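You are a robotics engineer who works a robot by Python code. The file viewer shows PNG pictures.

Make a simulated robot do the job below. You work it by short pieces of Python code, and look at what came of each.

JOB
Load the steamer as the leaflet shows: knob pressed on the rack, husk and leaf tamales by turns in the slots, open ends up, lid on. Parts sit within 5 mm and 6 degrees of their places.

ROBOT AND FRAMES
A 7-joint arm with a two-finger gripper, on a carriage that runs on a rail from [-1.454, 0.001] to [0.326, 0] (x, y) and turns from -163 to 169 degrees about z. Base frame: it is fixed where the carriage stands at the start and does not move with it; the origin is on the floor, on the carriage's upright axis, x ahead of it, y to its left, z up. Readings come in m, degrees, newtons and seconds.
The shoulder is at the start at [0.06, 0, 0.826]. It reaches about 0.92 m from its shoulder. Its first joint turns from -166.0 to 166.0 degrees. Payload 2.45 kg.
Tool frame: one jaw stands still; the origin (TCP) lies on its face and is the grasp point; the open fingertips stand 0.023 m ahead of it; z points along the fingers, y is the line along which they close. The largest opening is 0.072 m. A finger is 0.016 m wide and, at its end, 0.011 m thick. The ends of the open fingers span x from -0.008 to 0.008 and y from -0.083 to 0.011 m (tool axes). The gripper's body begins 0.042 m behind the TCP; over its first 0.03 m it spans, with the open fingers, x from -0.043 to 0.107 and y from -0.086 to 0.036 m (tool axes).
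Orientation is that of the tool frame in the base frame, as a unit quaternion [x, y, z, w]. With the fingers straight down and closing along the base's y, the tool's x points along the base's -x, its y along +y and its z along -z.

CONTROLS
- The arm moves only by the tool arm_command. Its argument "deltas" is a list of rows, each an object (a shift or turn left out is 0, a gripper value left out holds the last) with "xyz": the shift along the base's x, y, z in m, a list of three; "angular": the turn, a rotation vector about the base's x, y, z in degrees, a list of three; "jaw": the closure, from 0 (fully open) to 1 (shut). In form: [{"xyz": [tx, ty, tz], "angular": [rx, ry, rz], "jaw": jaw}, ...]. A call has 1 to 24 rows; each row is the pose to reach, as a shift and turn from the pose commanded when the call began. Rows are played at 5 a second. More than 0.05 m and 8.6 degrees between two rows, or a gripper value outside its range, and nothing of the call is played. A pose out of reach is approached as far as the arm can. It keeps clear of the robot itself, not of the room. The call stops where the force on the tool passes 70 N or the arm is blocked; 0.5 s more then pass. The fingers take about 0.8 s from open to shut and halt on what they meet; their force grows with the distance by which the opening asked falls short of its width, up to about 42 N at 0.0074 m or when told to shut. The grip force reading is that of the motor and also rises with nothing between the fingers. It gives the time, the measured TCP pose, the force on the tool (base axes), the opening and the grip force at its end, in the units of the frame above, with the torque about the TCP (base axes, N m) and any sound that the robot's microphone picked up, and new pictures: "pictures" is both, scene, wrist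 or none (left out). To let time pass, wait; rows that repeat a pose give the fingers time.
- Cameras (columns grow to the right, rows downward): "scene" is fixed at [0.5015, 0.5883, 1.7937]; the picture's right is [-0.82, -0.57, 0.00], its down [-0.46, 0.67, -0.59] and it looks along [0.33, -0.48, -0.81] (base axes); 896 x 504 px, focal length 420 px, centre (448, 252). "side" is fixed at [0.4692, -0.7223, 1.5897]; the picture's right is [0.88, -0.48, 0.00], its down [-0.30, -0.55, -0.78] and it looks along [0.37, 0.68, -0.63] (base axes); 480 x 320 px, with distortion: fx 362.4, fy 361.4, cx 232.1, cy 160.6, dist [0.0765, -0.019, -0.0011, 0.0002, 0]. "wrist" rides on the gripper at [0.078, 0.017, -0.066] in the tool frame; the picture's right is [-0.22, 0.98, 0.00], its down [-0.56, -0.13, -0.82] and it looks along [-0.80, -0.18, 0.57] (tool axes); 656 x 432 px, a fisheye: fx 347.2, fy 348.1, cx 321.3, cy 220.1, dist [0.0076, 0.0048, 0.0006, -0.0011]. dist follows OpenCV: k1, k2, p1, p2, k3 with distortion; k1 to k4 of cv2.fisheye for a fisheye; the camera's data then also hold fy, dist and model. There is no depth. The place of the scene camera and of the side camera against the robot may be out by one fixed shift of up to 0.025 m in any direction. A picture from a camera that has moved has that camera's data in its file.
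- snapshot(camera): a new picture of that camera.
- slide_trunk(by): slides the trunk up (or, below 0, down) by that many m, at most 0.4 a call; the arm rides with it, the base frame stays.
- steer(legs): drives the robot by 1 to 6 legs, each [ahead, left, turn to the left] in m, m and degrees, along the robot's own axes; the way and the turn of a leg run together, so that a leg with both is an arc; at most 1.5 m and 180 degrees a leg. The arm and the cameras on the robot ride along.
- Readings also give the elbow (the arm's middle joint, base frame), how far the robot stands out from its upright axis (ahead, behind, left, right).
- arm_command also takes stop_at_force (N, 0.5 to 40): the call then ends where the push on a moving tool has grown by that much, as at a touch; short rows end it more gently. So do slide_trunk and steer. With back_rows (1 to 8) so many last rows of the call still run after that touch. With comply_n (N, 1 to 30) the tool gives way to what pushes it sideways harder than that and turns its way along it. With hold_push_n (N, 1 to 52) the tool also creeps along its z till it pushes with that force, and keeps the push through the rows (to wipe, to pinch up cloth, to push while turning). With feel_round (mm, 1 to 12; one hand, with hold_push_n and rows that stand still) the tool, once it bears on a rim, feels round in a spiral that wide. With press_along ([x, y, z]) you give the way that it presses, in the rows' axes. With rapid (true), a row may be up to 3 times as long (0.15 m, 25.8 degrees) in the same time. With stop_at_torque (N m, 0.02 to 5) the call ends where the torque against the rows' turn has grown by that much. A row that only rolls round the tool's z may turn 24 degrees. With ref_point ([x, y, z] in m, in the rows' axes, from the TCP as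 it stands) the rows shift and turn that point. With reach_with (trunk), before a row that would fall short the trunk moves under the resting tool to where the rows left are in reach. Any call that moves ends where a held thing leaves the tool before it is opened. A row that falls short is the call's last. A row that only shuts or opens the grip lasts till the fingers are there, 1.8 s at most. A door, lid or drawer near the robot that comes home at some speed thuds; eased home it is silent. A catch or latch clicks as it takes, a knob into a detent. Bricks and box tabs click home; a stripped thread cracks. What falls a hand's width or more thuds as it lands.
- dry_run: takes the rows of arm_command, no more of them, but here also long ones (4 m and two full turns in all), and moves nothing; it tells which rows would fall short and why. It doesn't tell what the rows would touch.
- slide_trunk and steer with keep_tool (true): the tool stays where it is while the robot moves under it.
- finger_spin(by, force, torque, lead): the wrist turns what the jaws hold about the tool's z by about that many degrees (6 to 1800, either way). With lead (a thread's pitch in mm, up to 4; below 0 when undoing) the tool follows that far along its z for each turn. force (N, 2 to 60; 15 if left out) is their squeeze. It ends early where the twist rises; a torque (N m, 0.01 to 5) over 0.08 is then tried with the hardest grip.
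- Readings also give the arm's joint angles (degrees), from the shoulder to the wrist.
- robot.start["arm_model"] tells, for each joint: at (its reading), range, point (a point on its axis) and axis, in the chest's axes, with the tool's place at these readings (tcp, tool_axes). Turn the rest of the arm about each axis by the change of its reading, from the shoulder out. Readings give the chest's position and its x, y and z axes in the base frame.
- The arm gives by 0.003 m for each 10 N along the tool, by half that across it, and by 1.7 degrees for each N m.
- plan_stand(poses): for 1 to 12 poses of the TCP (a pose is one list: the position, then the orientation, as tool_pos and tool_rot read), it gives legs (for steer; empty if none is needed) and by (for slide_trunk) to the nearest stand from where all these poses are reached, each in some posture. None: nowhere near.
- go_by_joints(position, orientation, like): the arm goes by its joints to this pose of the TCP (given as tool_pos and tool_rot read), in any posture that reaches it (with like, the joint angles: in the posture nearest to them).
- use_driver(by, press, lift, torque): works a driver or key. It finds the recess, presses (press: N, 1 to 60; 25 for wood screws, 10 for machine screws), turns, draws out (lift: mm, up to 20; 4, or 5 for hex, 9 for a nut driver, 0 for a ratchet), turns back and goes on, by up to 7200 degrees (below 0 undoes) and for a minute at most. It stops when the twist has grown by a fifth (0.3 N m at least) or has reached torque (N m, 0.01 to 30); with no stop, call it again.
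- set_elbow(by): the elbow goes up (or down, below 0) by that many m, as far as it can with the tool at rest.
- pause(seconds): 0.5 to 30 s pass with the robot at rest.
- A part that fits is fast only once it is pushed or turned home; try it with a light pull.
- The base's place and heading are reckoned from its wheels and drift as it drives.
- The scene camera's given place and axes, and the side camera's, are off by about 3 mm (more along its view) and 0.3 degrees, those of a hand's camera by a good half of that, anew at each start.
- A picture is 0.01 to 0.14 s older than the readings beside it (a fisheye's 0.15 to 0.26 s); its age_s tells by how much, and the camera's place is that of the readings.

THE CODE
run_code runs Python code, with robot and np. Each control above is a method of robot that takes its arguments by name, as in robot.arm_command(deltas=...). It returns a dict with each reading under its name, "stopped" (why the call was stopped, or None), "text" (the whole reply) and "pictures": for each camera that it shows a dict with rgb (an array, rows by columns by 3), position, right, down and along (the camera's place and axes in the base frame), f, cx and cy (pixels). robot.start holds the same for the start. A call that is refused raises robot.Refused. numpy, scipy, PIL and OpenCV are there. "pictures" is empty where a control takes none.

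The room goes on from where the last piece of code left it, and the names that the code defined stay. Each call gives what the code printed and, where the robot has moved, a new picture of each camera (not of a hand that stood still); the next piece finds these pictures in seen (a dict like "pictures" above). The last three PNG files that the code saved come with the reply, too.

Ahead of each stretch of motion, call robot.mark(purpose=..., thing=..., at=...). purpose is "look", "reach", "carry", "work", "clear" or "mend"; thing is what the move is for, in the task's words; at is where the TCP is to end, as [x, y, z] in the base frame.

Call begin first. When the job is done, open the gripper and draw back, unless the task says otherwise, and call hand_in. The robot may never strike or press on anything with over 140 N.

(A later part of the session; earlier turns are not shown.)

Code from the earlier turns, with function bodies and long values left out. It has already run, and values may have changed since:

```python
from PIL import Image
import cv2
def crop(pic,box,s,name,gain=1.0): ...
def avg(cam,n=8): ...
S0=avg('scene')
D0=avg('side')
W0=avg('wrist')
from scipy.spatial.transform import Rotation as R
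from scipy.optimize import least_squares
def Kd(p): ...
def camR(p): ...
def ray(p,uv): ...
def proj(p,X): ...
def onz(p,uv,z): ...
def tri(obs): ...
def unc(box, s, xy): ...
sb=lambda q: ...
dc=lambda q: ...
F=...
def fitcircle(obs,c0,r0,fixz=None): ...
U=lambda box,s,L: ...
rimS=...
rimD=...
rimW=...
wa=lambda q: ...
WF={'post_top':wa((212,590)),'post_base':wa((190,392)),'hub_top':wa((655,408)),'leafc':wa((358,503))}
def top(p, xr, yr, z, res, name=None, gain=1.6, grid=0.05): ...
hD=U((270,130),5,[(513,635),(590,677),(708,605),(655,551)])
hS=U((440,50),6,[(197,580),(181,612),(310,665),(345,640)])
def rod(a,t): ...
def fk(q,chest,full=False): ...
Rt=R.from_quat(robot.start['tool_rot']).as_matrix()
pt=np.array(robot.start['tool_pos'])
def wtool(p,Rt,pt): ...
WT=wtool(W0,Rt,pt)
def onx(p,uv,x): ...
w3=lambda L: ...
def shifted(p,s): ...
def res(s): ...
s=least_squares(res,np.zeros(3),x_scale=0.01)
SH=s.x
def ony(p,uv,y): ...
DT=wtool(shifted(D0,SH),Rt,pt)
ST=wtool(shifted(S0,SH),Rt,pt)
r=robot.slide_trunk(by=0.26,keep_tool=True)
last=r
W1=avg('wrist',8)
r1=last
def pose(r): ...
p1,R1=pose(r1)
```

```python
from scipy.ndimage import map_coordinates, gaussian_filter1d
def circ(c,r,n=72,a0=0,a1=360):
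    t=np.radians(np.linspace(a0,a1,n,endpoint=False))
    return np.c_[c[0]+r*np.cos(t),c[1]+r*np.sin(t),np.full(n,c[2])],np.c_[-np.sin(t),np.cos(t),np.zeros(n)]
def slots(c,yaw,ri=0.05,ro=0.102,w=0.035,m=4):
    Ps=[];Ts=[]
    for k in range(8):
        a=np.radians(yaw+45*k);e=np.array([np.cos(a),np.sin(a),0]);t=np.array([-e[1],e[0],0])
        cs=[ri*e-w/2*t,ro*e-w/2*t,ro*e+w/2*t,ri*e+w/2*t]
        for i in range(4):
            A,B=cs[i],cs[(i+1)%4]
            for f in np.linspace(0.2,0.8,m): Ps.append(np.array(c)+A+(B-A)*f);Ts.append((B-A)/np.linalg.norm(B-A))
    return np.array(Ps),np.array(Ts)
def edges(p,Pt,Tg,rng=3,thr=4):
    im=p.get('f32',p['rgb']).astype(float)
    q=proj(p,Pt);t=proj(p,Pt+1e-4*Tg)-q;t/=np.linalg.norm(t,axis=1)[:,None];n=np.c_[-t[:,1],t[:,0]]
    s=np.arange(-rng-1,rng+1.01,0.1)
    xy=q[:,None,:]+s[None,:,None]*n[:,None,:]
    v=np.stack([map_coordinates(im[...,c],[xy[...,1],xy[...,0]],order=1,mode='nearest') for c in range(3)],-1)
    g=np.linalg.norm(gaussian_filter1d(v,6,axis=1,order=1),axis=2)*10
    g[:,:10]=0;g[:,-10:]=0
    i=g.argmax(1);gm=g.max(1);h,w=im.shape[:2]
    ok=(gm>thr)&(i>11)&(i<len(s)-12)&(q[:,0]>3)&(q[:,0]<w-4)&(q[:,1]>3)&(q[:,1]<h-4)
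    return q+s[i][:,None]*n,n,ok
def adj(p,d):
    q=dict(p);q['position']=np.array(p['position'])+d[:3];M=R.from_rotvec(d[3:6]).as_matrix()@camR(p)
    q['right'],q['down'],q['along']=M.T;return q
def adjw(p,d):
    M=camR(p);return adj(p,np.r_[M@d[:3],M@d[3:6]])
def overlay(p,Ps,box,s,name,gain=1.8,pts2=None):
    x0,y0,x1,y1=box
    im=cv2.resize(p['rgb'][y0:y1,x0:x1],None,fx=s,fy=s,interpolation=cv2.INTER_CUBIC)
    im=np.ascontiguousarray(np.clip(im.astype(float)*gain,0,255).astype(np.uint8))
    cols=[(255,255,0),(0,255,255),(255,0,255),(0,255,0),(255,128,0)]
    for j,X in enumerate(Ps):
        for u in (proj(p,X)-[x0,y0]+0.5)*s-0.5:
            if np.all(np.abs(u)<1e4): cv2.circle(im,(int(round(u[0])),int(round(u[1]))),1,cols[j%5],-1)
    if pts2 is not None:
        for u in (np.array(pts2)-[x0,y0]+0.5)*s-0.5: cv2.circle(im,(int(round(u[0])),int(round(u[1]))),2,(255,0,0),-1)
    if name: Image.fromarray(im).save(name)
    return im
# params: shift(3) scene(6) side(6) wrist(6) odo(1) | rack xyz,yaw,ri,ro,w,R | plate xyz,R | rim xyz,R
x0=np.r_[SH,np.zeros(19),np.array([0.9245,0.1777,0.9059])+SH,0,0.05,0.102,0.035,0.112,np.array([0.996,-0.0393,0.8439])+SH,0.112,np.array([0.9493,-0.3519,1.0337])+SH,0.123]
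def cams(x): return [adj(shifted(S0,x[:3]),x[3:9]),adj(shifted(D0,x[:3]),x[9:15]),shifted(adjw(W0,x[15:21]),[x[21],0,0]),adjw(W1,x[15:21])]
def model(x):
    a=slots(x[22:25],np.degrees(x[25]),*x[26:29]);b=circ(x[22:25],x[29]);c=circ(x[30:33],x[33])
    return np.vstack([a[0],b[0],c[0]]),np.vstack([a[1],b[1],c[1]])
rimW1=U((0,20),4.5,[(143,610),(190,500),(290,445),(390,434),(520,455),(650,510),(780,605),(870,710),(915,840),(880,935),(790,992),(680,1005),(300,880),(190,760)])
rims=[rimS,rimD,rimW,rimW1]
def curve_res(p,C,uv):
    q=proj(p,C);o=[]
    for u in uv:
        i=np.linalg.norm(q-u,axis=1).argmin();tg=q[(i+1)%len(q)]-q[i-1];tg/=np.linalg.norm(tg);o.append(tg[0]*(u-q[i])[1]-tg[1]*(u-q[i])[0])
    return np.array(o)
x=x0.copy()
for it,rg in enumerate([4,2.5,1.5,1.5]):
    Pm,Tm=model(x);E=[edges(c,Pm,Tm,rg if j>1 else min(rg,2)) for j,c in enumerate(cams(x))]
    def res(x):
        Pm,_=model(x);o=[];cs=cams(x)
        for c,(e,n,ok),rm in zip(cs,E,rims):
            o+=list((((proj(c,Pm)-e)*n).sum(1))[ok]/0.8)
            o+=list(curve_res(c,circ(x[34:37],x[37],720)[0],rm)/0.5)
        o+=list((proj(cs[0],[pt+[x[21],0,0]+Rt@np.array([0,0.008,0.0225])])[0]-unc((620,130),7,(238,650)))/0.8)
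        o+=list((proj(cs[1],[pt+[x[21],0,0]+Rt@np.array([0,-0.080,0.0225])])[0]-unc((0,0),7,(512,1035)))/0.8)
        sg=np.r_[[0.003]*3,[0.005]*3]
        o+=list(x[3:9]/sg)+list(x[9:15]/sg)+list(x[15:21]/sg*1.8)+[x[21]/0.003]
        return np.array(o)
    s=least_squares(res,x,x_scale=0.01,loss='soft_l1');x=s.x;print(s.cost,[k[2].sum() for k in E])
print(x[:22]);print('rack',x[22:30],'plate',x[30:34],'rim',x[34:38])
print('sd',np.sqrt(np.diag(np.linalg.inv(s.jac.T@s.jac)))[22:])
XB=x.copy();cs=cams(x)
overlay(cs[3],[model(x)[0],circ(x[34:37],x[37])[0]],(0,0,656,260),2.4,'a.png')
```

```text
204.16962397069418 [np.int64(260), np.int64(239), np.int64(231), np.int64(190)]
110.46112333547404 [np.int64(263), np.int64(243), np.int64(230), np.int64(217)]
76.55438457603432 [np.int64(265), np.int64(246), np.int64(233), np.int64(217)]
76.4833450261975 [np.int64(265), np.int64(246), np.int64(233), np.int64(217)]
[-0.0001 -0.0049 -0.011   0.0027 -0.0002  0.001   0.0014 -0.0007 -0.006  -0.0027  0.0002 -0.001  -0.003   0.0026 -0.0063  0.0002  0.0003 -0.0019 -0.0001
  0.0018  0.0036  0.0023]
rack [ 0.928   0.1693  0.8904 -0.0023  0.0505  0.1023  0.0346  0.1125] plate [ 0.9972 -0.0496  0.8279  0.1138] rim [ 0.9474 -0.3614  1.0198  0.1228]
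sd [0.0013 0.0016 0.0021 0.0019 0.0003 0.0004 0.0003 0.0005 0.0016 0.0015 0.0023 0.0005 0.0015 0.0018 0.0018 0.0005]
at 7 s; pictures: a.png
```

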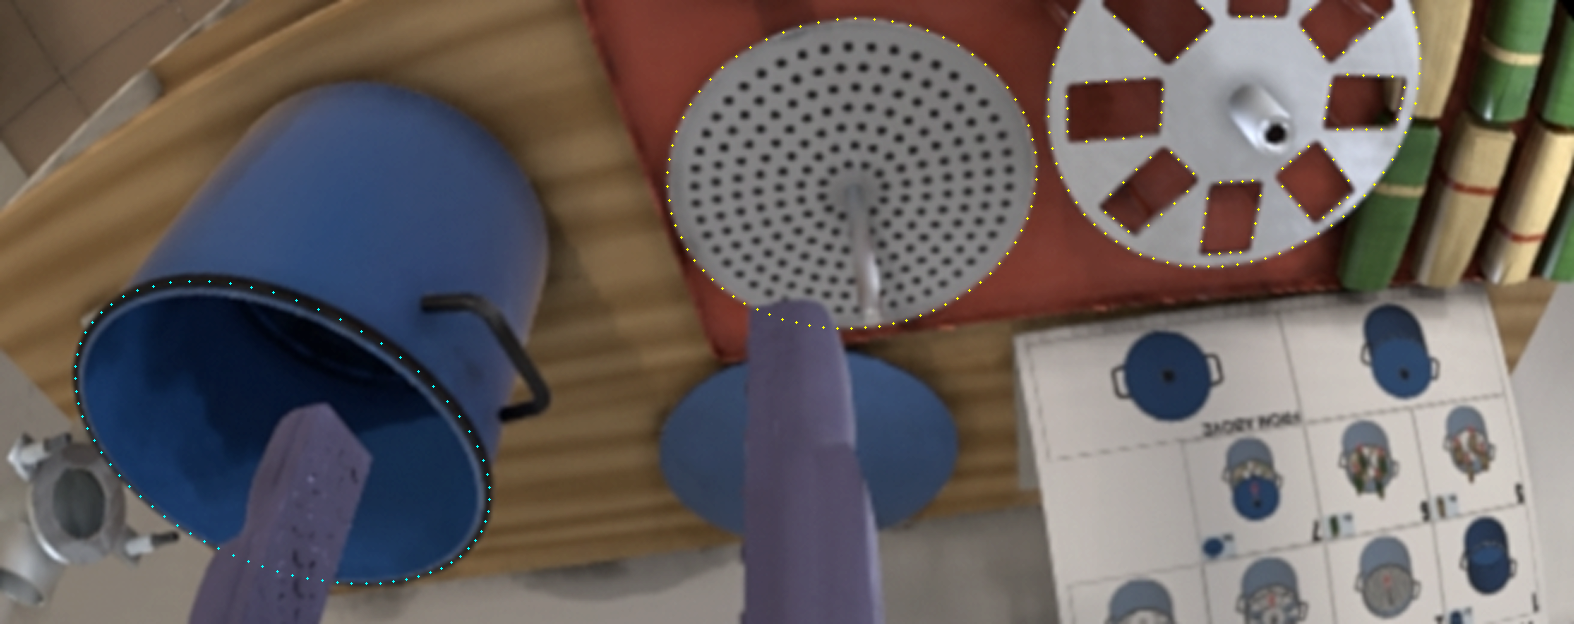

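```python
from scipy.spatial.transform import Slerp
GMAX=0.0718
def J(gap): return float(np.clip(1-gap/GMAX,0,1))
def Rz(a): return R.from_euler('z',a,degrees=True).as_matrix()
def Ry(a): return R.from_euler('y',a,degrees=True).as_matrix()
def Rx(a): return R.from_euler('x',a,degrees=True).as_matrix()
RD=np.diag([-1.,1,-1])
def ori(psi,tilt=0): # psi: heading of tool y; tilt>0: fingers swing toward the camera side (camera goes up)
    return Rz(psi-90)@RD@Ry(tilt)
def meas(r):
    p,Rm=pose(r);pf,Rf=fk(r['joint angles'],r['chest position'])
    return (p+pf)/2,R.from_matrix([Rm,Rf]).mean().as_matrix()
class St: pass
st=St();st.p,st.R=meas(last);st.jaw=0.0;st.last=last;st.log=[]
def path(wps,p0=None,R0=None,j0=None,v=0.042,w=7.6,blend=1.0,ease=True):
    # wps: list of (pos,Rot,jaw or None[,speed factor]); corners are rounded
    Ps=[st.p if p0 is None else np.array(p0)];Rs=[st.R if R0 is None else R0];Js=[st.jaw if j0 is None else j0];T=[0]
    for wp in wps:
        p,Rm,j=wp[:3];f=wp[3] if len(wp)>3 else 1
        p=np.array(p,float);Rm=Rs[-1] if Rm is None else Rm
        d=max(np.linalg.norm(p-Ps[-1])/v,np.degrees(R.from_matrix(Rm@Rs[-1].T).magnitude())/w,1e-3)/f
        T.append(T[-1]+d);Ps.append(p);Rs.append(Rm);Js.append(Js[-1] if j is None else j)
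    T=np.array(T);Ps=np.array(Ps);sl=Slerp(T,R.from_matrix(Rs))
    tot=T[-1]+2*blend;n=max(1,int(np.ceil(tot)));out=[]
    for i in range(1,n+1):
        ts=np.clip(-blend+tot*i/n+np.linspace(-blend,blend,15),0,T[-1])
        out.append((np.array([np.interp(ts,T,Ps[:,k]).mean() for k in range(3)]),sl(ts).mean().as_matrix(),float(np.interp(ts,T,Js).mean())))
    return out
def rows(pl,p0=None,R0=None):
    p0=st.p if p0 is None else p0;R0=st.R if R0 is None else R0
    return [{'xyz':[float(a) for a in p-p0],'angular':[float(a) for a in R.from_matrix(Rm@R0.T).as_rotvec(degrees=True)],'jaw':float(np.clip(j,0,1))} for p,Rm,j in pl]
def show(r):
    p,Rm=meas(r)
    print('t',r['clock'],'stop',r['stopped'],'pos',p,'err mm',np.round((p-st.p)*1000,1),'rot err',np.round(R.from_matrix(Rm@st.R.T).as_rotvec(degrees=True),2),'F',r['wrist_force'],'T',r['torque'],'gap',r['finger_gap'],r['finger_force'],'q',r['joint angles'],'chest',r['chest position'])
    ex={k:v for k,v in r.items() if k not in robot.start}
    if ex: print(ex)
def play(pl,**kw):
    n=len(pl);k=int(np.ceil(n/24));sz=int(np.ceil(n/k))
    for i in range(0,n,sz):
        ch=pl[i:i+sz];r=robot.arm_command(deltas=rows(ch),**kw);st.last=r
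        st.p,st.R,st.jaw=ch[-1]
        if r['stopped']:
            st.p,st.R=meas(r);show(r);print(r['text']);return r
    show(r);st.log.append((st.p,st.R,r));return r
def go(wps,v=0.042,w=7.6,blend=1.0,**kw): return play(path(wps,v=v,w=w,blend=blend),**kw)
def grip(gap=None,j=None,n=1):
    j=J(gap) if j is None else j
    return play([(st.p,st.R,j)]*n)
def dry(wps):
    r=robot.dry_run(deltas=rows([(np.array(w[0],float),w[1],st.jaw) for w in wps]));print(r['text']);return r
POT=np.array([0.9474,-0.3614]);RIM=1.023
r=dry([((0.997,-0.04,0.99),ori(90)),((0.997,-0.043,0.94),ori(90)),((0.997,-0.043,1.17),ori(90)),((0.947,-0.355,1.17),ori(90)),((0.947,-0.355,0.97),ori(90))]);print(r.keys())
robot.mark(purpose="reach",thing="perforated rack plate",at=[0.997,-0.043,0.942])
go([((0.98,-0.04,1.04),ori(90),J(0.034)),((0.997,-0.039,0.99),ori(90),J(0.034),0.6)])
```

```text
every row is in reach
dict_keys(['stopped', 'text', 'every row is in reach', 'pictures'])
t 9.3 stop None pos [ 0.997  -0.0402  0.9898] err mm [ 0.  -1.2 -0.2] rot err [0.07 0.24 0.11] F [-0.2, -0.4, 0.4] T [0.04, 0.02, -0.03] gap 0.0349 0.0 q [2.1, 48.6, -2.7, 76.5, -15.1, 64.7, -23.0] chest [0.3215, -0.0003, 1.0865]
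{"joints allow a turn about the tool's z of": [290.0, -170.0]}
at 9 s; pictures: scene, wrist, side
```

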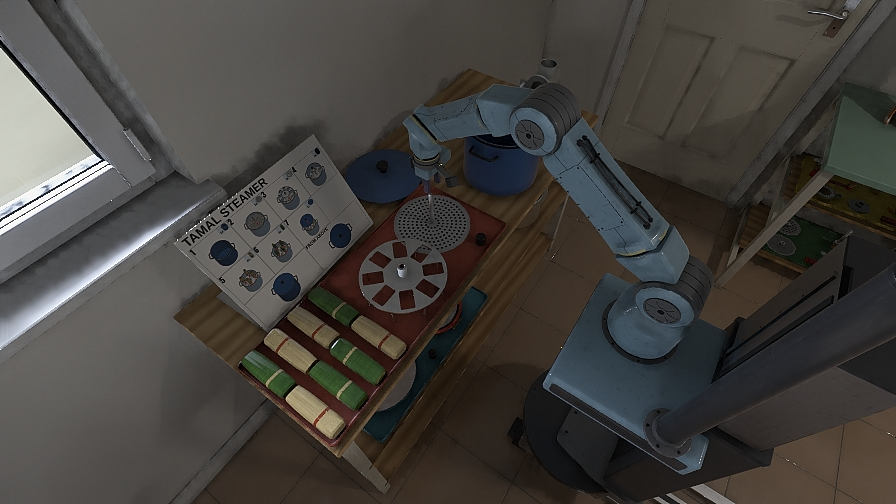

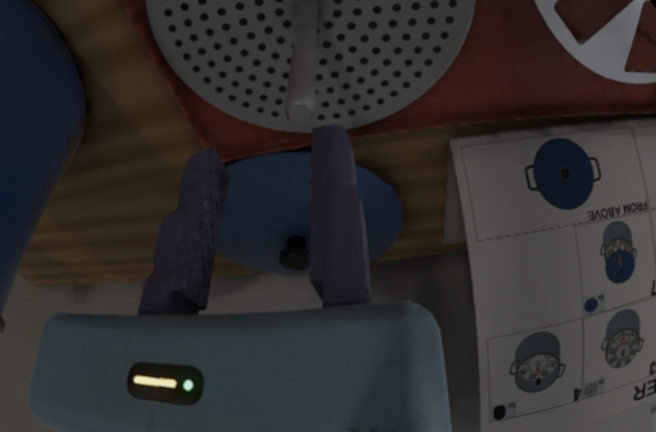

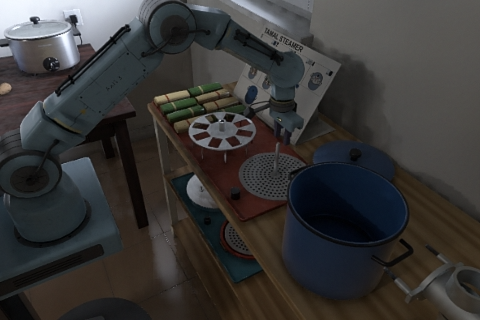

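```python
def cal(p,cam):
    if cam=='scene': return adj(shifted(p,XB[:3]),XB[3:9])
    if cam=='side': return adj(shifted(p,XB[:3]),XB[9:15])
    return adjw(p,XB[15:21])
def look(cam,n=6): return cal(avg(cam,n),cam)
W2=avg('wrist',8);w=cal(W2,'wrist')
overlay(w,[model(XB)[0],circ((0.9972,-0.0496,0.95),0.006,24)[0]],(130,0,656,290),3,'a.png',2.5)
Pm,Tm=circ(XB[30:33],XB[33],180);e,n,ok=edges(w,Pm,Tm,6)
s=least_squares(lambda x:(((proj(w,circ([x[0],x[1],XB[32]],XB[33],180)[0])-e)*n).sum(1))[ok],XB[30:32],loss='soft_l1',x_scale=0.01);print(s.x,s.cost,ok.sum())
overlay(w,[circ((0.9972,-0.0496,0.95),0.006,24)[0]],(250,40,370,150),8,'b.png',2.5)
print(tri([(w,(300,110)),(cs[0],F['post_top'][0]),(cs[1],F['post_top'][1])]))
print(wtool(W2,st.R,st.p)['position'],wtool(W2,*meas(st.last)[::-1])['position'])
```

```text
[ 0.9983 -0.0475] 35.576566317437226 96
(array([ 0.9977, -0.0477,  0.9487]), [0.0002, 0.0002, 0.0001])
[ 0.0755  0.0161 -0.0661] [ 0.0758  0.0175 -0.066 ]
at 9 s; pictures: a.png, b.png
```

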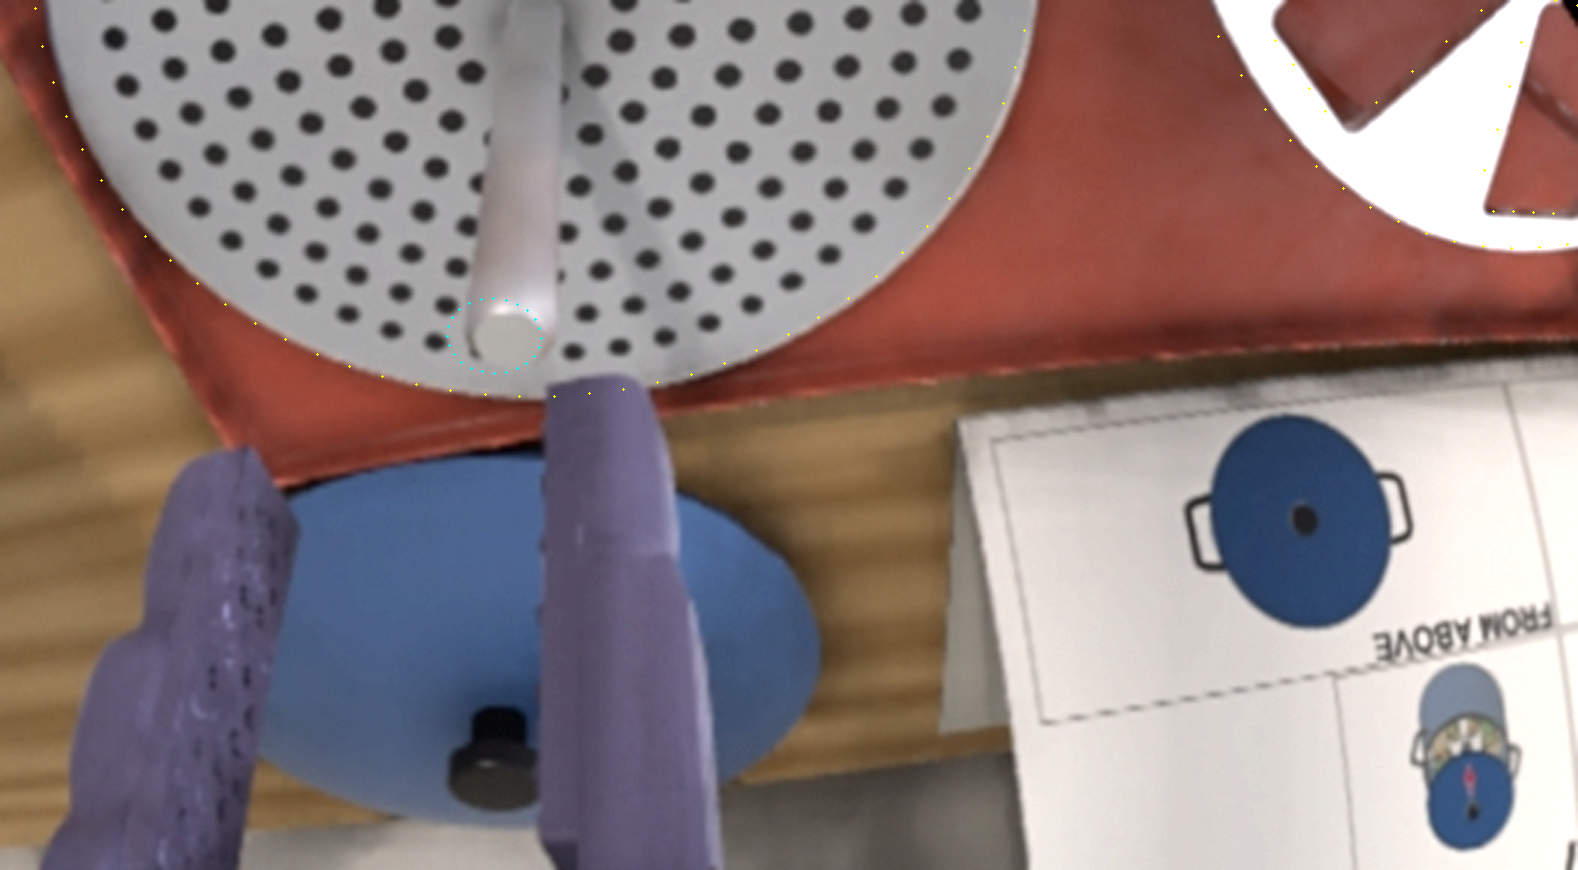

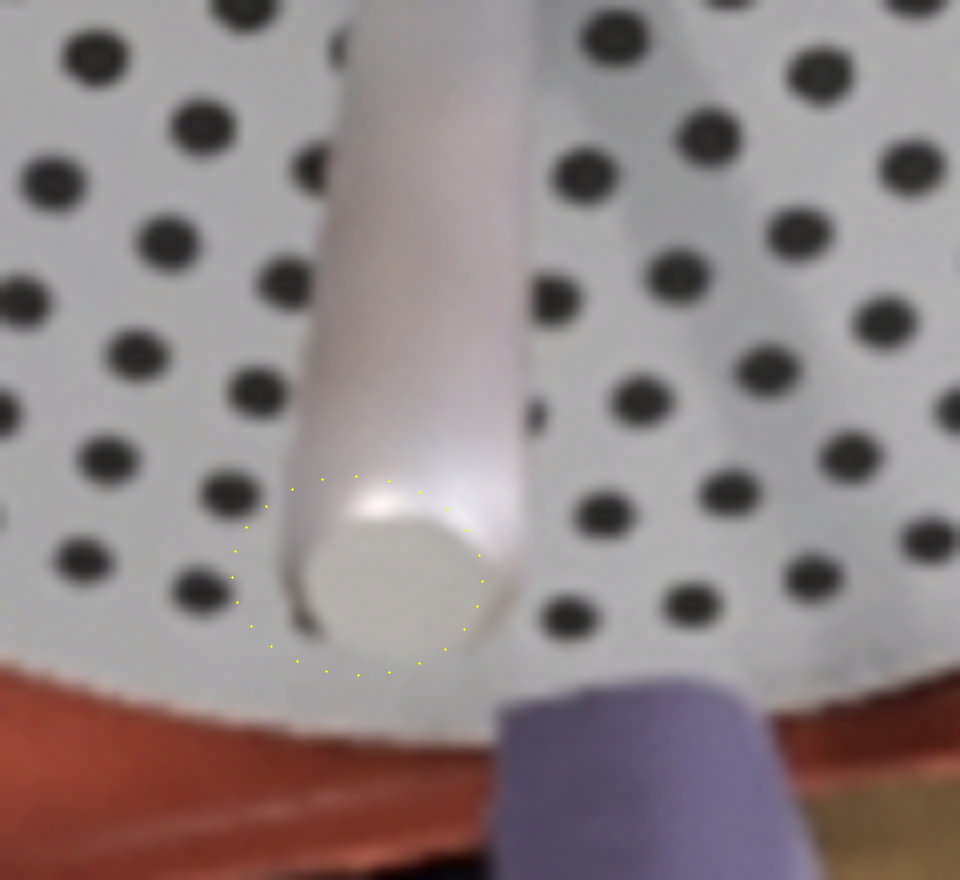

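```python
go([((0.998,-0.0405,0.955),None,J(0.03),0.6),((0.998,-0.0417,0.941),None,J(0.026),0.5)],blend=0.6)
r=grip(j=1.0)
if 0.007<r['finger_gap']<0.014:
    robot.mark(purpose="carry",thing="perforated rack plate",at=[0.947,-0.355,0.974])
    go([((0.998,-0.042,1.00),None,None,0.7),((0.985,-0.085,1.17),None,None),((0.9474,-0.355,1.17),None,None),((0.9474,-0.355,1.155),None,None,0.5)])
```

```text
t 10.6 stop None pos [ 0.9989 -0.0405  0.9406] err mm [ 0.9  1.2 -0.4] rot err [0.06 0.21 0.21] F [-0.4, 1.0, 0.4] T [-0.03, 0.02, -0.01] gap 0.0278 0.0 q [2.4, 52.7, -2.3, 77.4, -13.3, 58.6, -21.3] chest [0.3216, -0.0002, 1.0865]
{"joints allow a turn about the tool's z of": [280.0, -180.0]}
t 11.3 stop None pos [ 0.9981 -0.042   0.9406] err mm [ 0.1 -0.3 -0.4] rot err [0.09 0.22 0.15] F [0.5, -0.8, 0.4] T [0.0, 0.0, 0.01] gap 0.0114 42.0 q [2.5, 52.7, -2.3, 77.5, -13.2, 58.5, -21.3] chest [0.3215, -0.0003, 1.0865]
{'mean force': [-0.14, 0.07, 0.21], "joints allow a turn about the tool's z of": [280.0, -180.0]}
t 15.5 stop None pos [ 0.9469 -0.3545  1.1558] err mm [-0.5  0.5  0.8] rot err [0.03 0.16 0.12] F [0.0, 0.5, -2.4] T [0.02, 0.01, 0.0] gap 0.011 42.0 q [30.2, 51.7, -5.6, 39.9, -30.0, 107.5, -68.2] chest [0.3215, -0.0002, 1.0865]
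{"joints allow a turn about the tool's z of": [300.0, -110.0]}
at 15 s; pictures: scene, wrist, side
```

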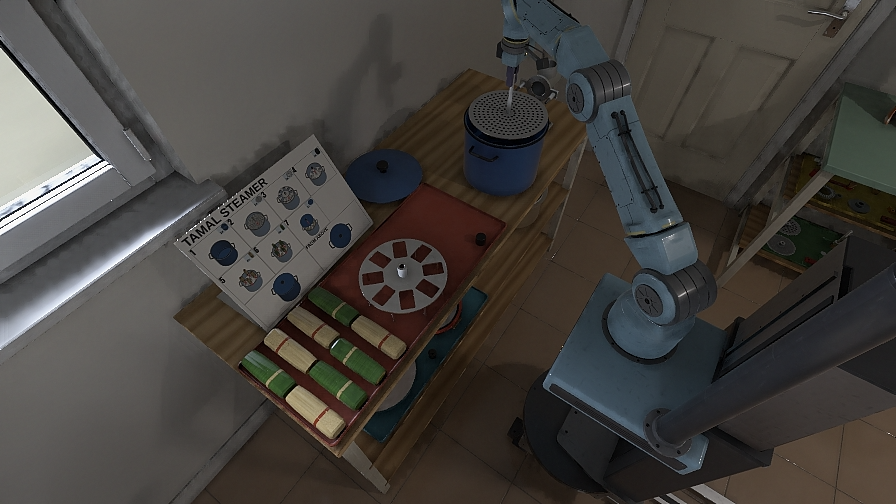

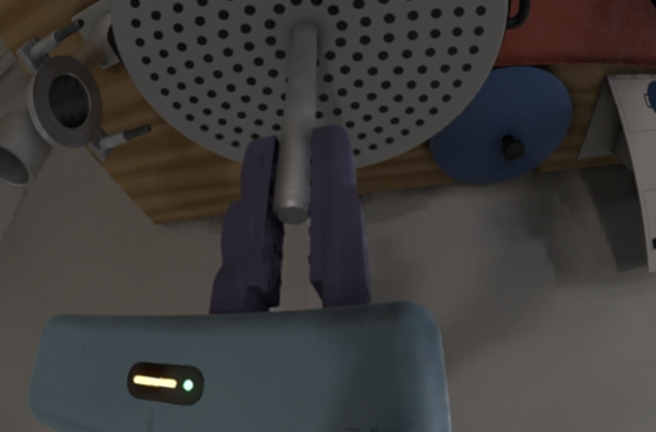

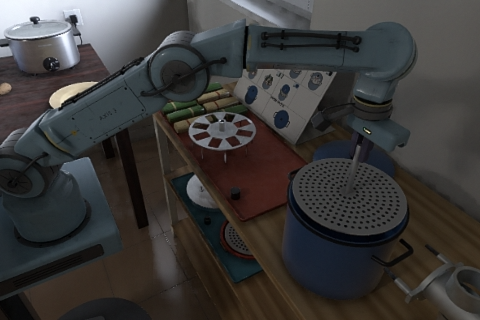

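```python
S=look('scene',4);D=look('side',4);W=look('wrist',4)
def fitmodel(views,mod,x0,rngs=(3,2,1.5),thr=4,prior=None,masks=None):
    x=np.array(x0,float)
    for rg in rngs:
        Pm,Tm=mod(x);E=[edges(c,Pm,Tm,rg*(2 if c.get('model')=='fisheye' else 1),thr) for c in views]
        if masks is not None: E=[(e,n,ok&(m(Pm,e) if m else True)) for (e,n,ok),m in zip(E,masks)]
        def res(y):
            Pm,_=mod(y);o=[(((proj(c,Pm)-e)*n).sum(1))[ok] for c,(e,n,ok) in zip(views,E)]
            if prior is not None: o.append((y-x0)/prior)
            return np.concatenate(o)
        s=least_squares(res,x,x_scale=0.01,loss='soft_l1',f_scale=0.5);x=s.x
    return x,round(float(np.median(np.abs(s.fun))),2),[int(k[2].sum()) for k in E]
c0=[0.9474,-0.361,1.042]
print(fitmodel([S,D],lambda x:circ(x[:3],x[3],90),c0+[0.1135],rngs=(1.5,1.2,1)))
rimP=circ(XB[34:37],XB[37])[0]
overlay(S,[circ(c0,0.1135)[0],rimP],(445,60,565,180),8,'a.png')
overlay(D,[circ(c0,0.1135)[0],rimP],(275,130,425,270),7,'b.png',2.4)
print('lid knob',tri([(W,(513,150)),(cs[0],F['lidknob'][0]),(cs[1],F['lidknob'][1]),(w,unc((130,0),3,(496,780)))]))
```

```text
(array([ 0.9454, -0.3633,  1.0425,  0.1143]), 0.1, [89, 88])
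lid knob (array([ 1.2436, -0.1243,  0.8729]), [0.0016, 0.001, 0.0016, 0.0013])
at 15 s; pictures: a.png, b.png
```

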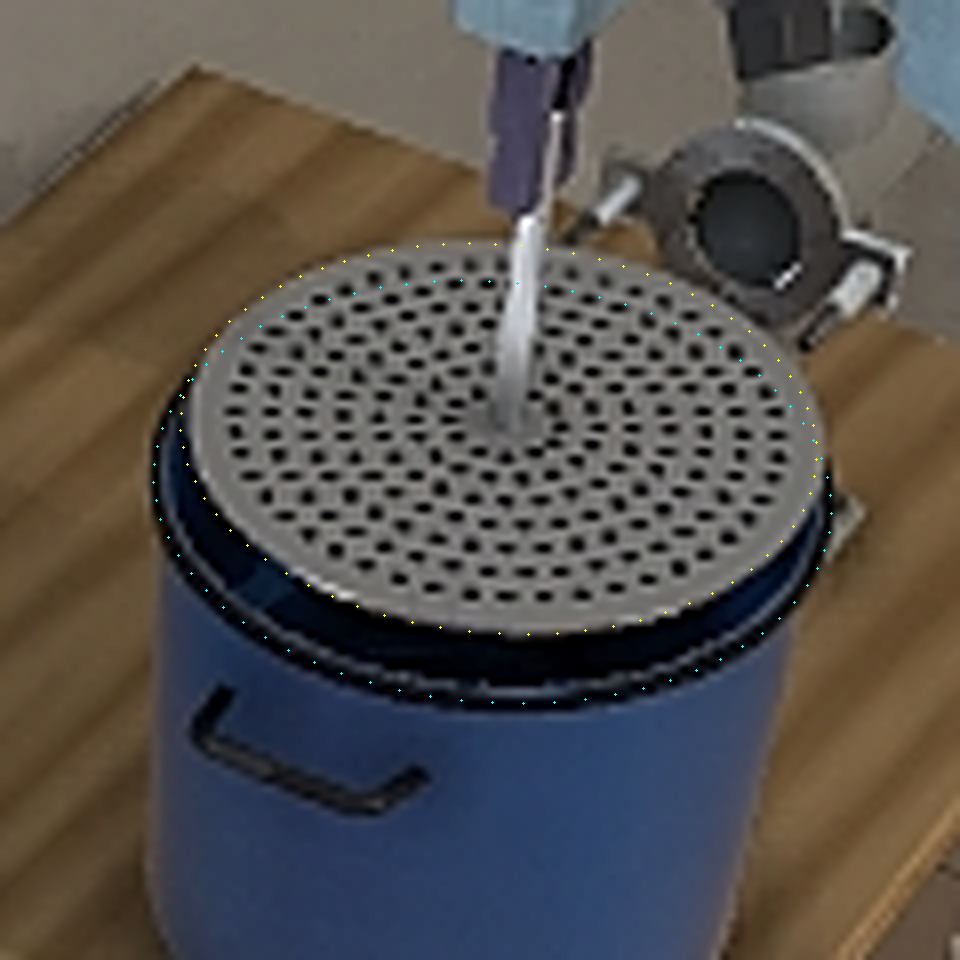

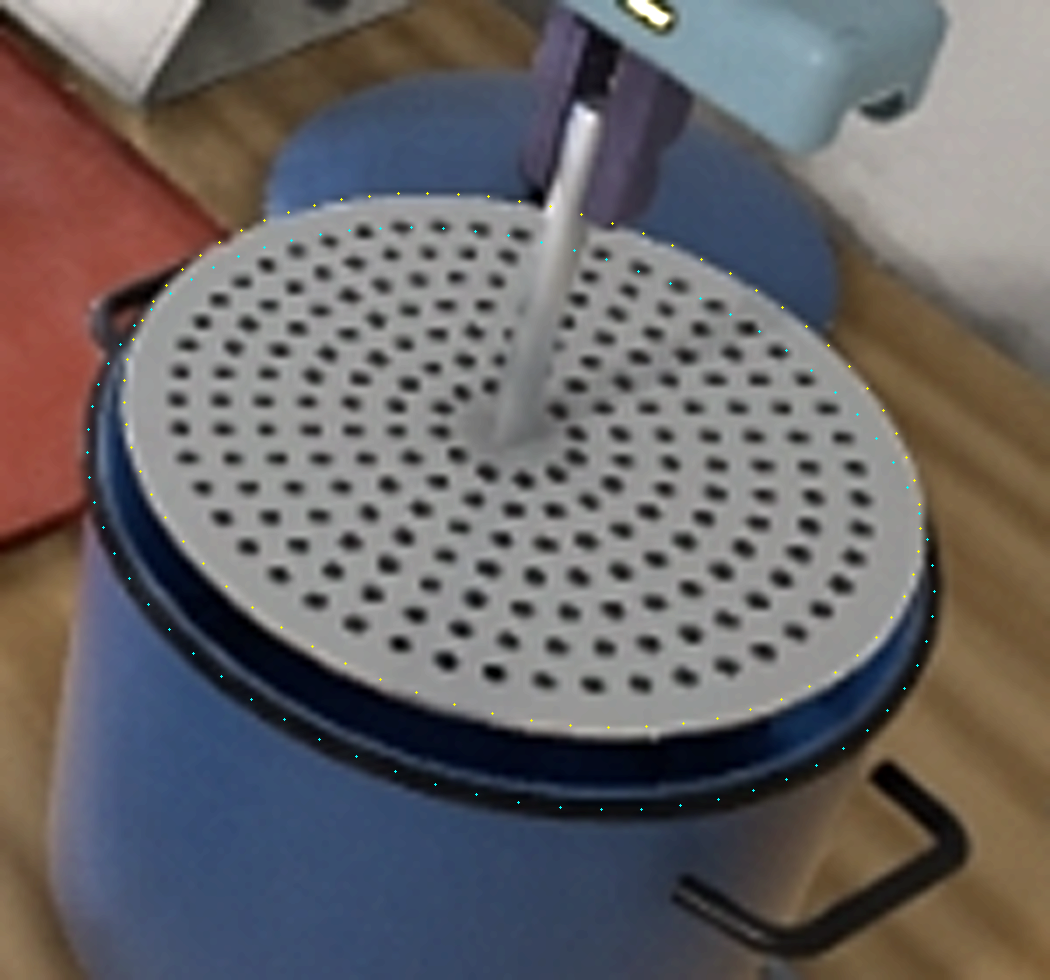

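```python
r=go([((0.9492,-0.3532,1.145),None,None,0.3),((0.9492,-0.3532,1.125),None,None,0.35),((0.9492,-0.3532,0.988),None,None,0.7)],blend=0.8)
if not r['stopped'] and r['wrist_force'][2]<1:
    r=play([(st.p+[0,0,-0.003*i],st.R,st.jaw) for i in range(1,11)],stop_at_force=3.0)
```

```text
t 17.6 stop None pos [ 0.9499 -0.3529  0.988 ] err mm [0.7 0.3 0. ] rot err [0.04 0.19 0.11] F [0.2, 0.0, -2.3] T [0.01, -0.03, 0.01] gap 0.011 41.6 q [30.5, 56.7, -2.9, 59.2, -18.7, 75.8, -54.6] chest [0.3217, -0.0003, 1.0865]
{"joints allow a turn about the tool's z of": [300.0, -130.0]}
t 19.4 stop stopped in row 7: the force on the tool changed by as much as was asked; the commanded pose now lies on the row's line, as far along as the tool got pos [ 0.9488 -0.353   0.9725] err mm [0. 0. 0.] rot err [0. 0. 0.] F [-0.8, 0.3, -1.6] T [0.01, 0.01, -0.03] gap 0.011 41.9 q [30.6, 57.7, -2.7, 60.0, -18.1, 73.7, -53.9] chest [0.3217, -0.0003, 1.0864]
{"joints allow a turn about the tool's z of": [300.0, -130.0], 'stopped in row 7': "the force on the tool changed by as much as was asked; the commanded pose now lies on the row's line, as far along as the tool got"}
clock: 19.4
tool_pos: [0.9488, -0.3536, 0.9721]
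tool_rot: [-0.001, 1.0, 0.001, -0.002]
wrist_force: [-0.8, 0.3, -1.6]
torque: [0.01, 0.01, -0.03]
finger_gap: 0.011
finger_force: 41.9
joint angles: [30.6, 57.7, -2.7, 60.0, -18.1, 73.7, -53.9]
elbow: [0.6921, -0.1849, 1.2715]
joints allow a turn about the tool's z of: [300.0, -130.0]
trunk travel left (down, up): [-0.569, 0.021]
robot x, y, heading: [0.3222, -0.0002, -0.1]
stands out: [0.693, 1.987, 0.226, 0.43]
chest position: [0.3217, -0.0003, 1.0864]
chest axes: [[1.0, -0.0017, -0.0001], [0.0017, 1.0, 0.0001], [0.0001, -0.0001, 1.0]]
stopped in row 7: the force on the tool changed by as much as was asked; the commanded pose now lies on the row's line, as far along as the tool got
at 19 s; pictures: scene, wrist, side
```

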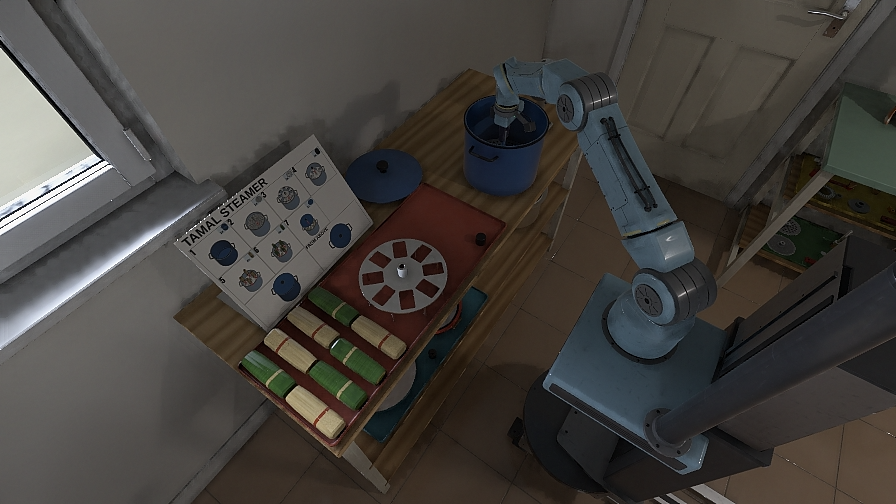

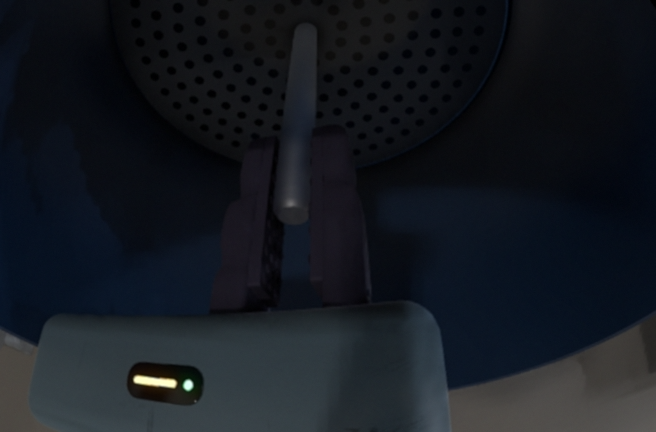

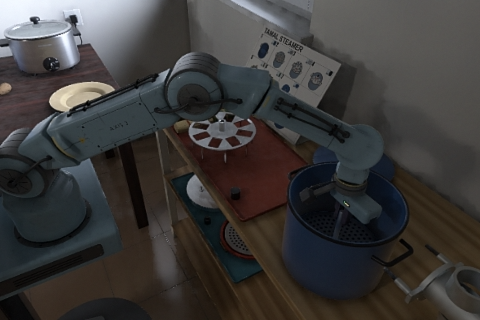

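```python
def show(r):
    p,Rm=meas(r)
    print('t',r['clock'],'stop',r['stopped'],'pos',p,'err mm',np.round((p-st.p)*1000,1),'rot err',np.round(R.from_matrix(Rm@st.R.T).as_rotvec(degrees=True),2),'F',r['wrist_force'],r.get('mean force',''),'T',r['torque'],'gap',r['finger_gap'],r['finger_force'],'q',r['joint angles'],'chest',r['chest position'][2])
    ex={k:v for k,v in r.items() if k not in robot.start and not k.startswith(('joints allow','mean force','stopped in'))}
    if ex: print(ex)
def play(pl,**kw):
    n=len(pl);k=int(np.ceil(n/24));sz=int(np.ceil(n/k))
    for i in range(0,n,sz):
        ch=pl[i:i+sz];p0,R0=st.p,st.R;r=robot.arm_command(deltas=rows(ch),**kw);st.last=r
        st.p,st.R,st.jaw=ch[-1]
        if r['stopped']:
            pm,Rm=meas(r);best=None;seq=[(p0,R0,st.jaw)]+list(ch)
            for a,b in zip(seq[:-1],seq[1:]):
                d=b[0]-a[0];f=np.clip((pm-a[0])@d/max(d@d,1e-12),0,1);q=a[0]+f*d
                if best is None or np.linalg.norm(q-pm)<best[0]: best=(np.linalg.norm(q-pm),q,Slerp([0,1],R.from_matrix([a[1],b[1]]))(f).as_matrix(),b[2])
            st.p,st.R,st.jaw=best[1:];show(r);return r
    show(r);st.log.append((st.p,st.R,r));return r
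p_plate=st.p.copy();st.R=ori(90);Wpl=look('wrist',4)
robot.mark(purpose="clear",thing="perforated rack plate",at=[0.949,-0.35,1.08])
grip(0.03)
robot.mark(purpose="reach",thing="slotted rack",at=[0.928,0.182,0.928])
go([(st.p+[0,0.003,0.004],None,None,0.2),((0.949,-0.349,1.09),None,J(0.04)),((0.935,-0.10,1.09),None,J(0.044)),((0.9285,0.185,1.02),None,None),((0.9285,0.185,0.962),None,None,0.6)],blend=0.8)
```

```text
t 20.6 stop None pos [ 0.949  -0.3529  0.9728] err mm [0.2 0.1 0.4] rot err [0.08 0.22 0.12] F [0.5, 0.5, 0.8] [0.06, -0.11, -0.25] T [0.01, -0.02, 0.01] gap 0.0302 0.0 q [30.6, 57.7, -2.7, 59.9, -18.1, 73.8, -53.9] chest 1.0865
t 25.2 stop None pos [0.9281 0.1851 0.9622] err mm [-0.4  0.1  0.2] rot err [-0.06 -0.09  0.02] F [0.5, -0.8, 0.8]  T [-0.02, 0.01, 0.02] gap 0.0449 0.0 q [-19.5, 45.8, -1.2, 88.4, -13.1, 53.4, 3.8] chest 1.0865
at 25 s; pictures: scene, wrist, side
```

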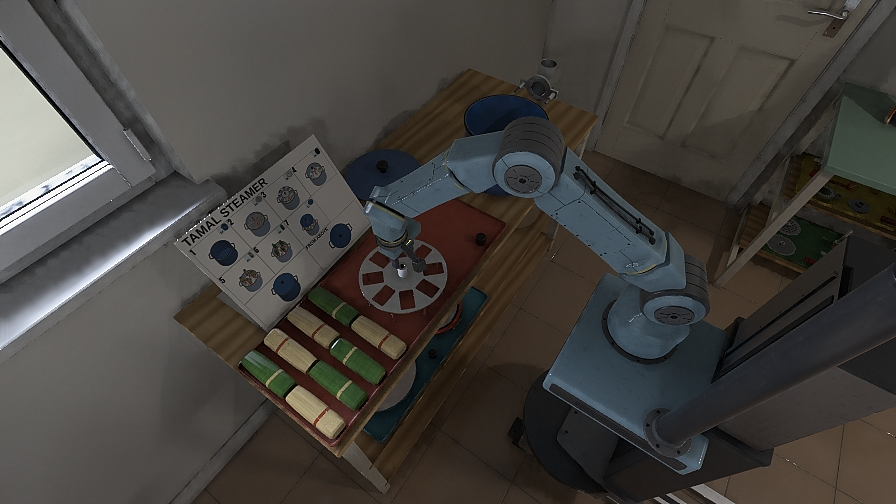

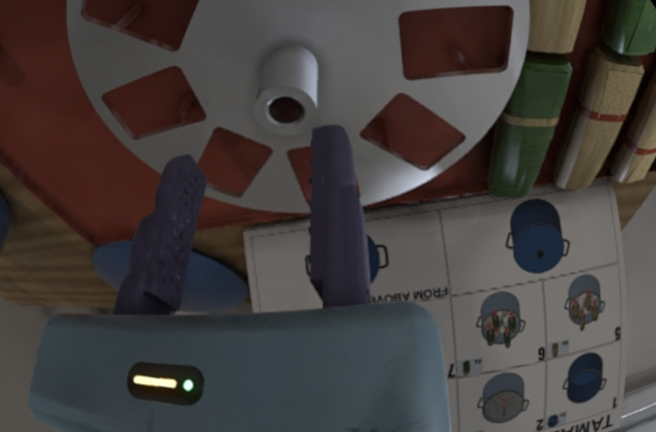

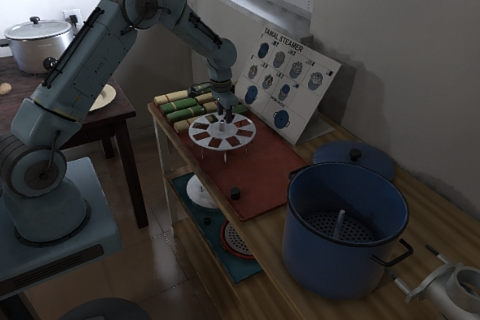

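```python
W3=avg('wrist',8);r3=st.last
# fixed hand-eye estimate, averaged over the stops so far
HE=[]
for Wk,rk in[(W0,robot.start),(W1,r1),(W2,st.log[0][2]),(W3,r3)]:
    pm,Rm=meas(rk);t=wtool(Wk,Rm,pm);HE.append((t['position'],camR(t)));print(t['position'])
CP=np.mean([h[0] for h in HE],0);CR=R.from_matrix([h[1] for h in HE]).mean().as_matrix()
def best():
    pm,Rm=meas(st.last)
    return ((pm+st.p)/2 if np.linalg.norm(pm-st.p)<0.002 else pm),Rm
def wat(pic,p,Rm):
    q=dict(pic);q['position']=p+Rm@CP;q['right'],q['down'],q['along']=(Rm@CR).T;q=adjw(q,XB[15:21]);q['tp']=p;q['tR']=Rm;return q
def lookw(n=5): return wat(avg('wrist',n),*best())
w3_=wat(W3,*best())
def gmask(Pm,e): return ~(((e[:,0]>300)&(e[:,0]<378)&(e[:,1]>118))|((e[:,0]>110)&(e[:,0]<215)&(e[:,1]>148))|(e[:,1]>295))
def rackmod(x):
    a=slots(x[:3],np.degrees(x[3]),0.0505,0.1023,0.0346);b=circ(x[:3],0.1125);return np.vstack([a[0],b[0]]),np.vstack([a[1],b[1]])
xr=fitmodel([w3_],rackmod,XB[22:26],masks=[gmask]);print(xr);xr=xr[0]
overlay(w3_,[rackmod(xr)[0],circ((xr[0],xr[1],xr[2]+0.036),0.012,30)[0],circ((xr[0],xr[1],xr[2]+0.036),0.007,30)[0],circ(xr[:3],0.012,30)[0]],(60,0,540,230),3.2,'a.png',1.8)
crop(W3['rgb'][::-1,::-1].copy(),(20,0,220,160),7,'b.png',2.2)
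D=look('side',4)
overlay(D,[circ((0.9474,-0.3614,0.981),0.006,12)[0],circ((0.9474,-0.3614,0.861),0.114)[0],rimP],(275,130,425,270),7,'c.png',3)
hW=U((0,20),4.5,[(895,478),(1020,665)])
print(tri([(cs[3],hW[0]),(cs[0],hS[2])]),tri([(cs[3],hW[1]),(cs[0],hS[1])]))
print(onz(cs[1],hD,0.987),onz(cs[0],hS,0.987))
```

```text
[ 0.076   0.016  -0.0644]
[ 0.0755  0.016  -0.0654]
[ 0.0758  0.0175 -0.066 ]
[ 0.0744  0.0178 -0.0638]
(array([0.928 , 0.1715, 0.8871, 0.0022]), 0.51, [101])
(array([ 0.9061, -0.2137,  0.9937]), [0.0003, 0.0003]) (array([ 0.9754, -0.2121,  0.9922]), [0.0, 0.0])
[[ 0.9107 -0.483   0.987 ]
 [ 0.9215 -0.5101  0.987 ]
 [ 0.9867 -0.5083  0.987 ]
 [ 0.99   -0.4805  0.987 ]] [[ 0.9845 -0.2409  0.987 ]
 [ 0.9785 -0.2173  0.987 ]
 [ 0.9092 -0.2201  0.987 ]
 [ 0.9045 -0.2441  0.987 ]]
at 25 s; pictures: a.png, b.png, c.png
```

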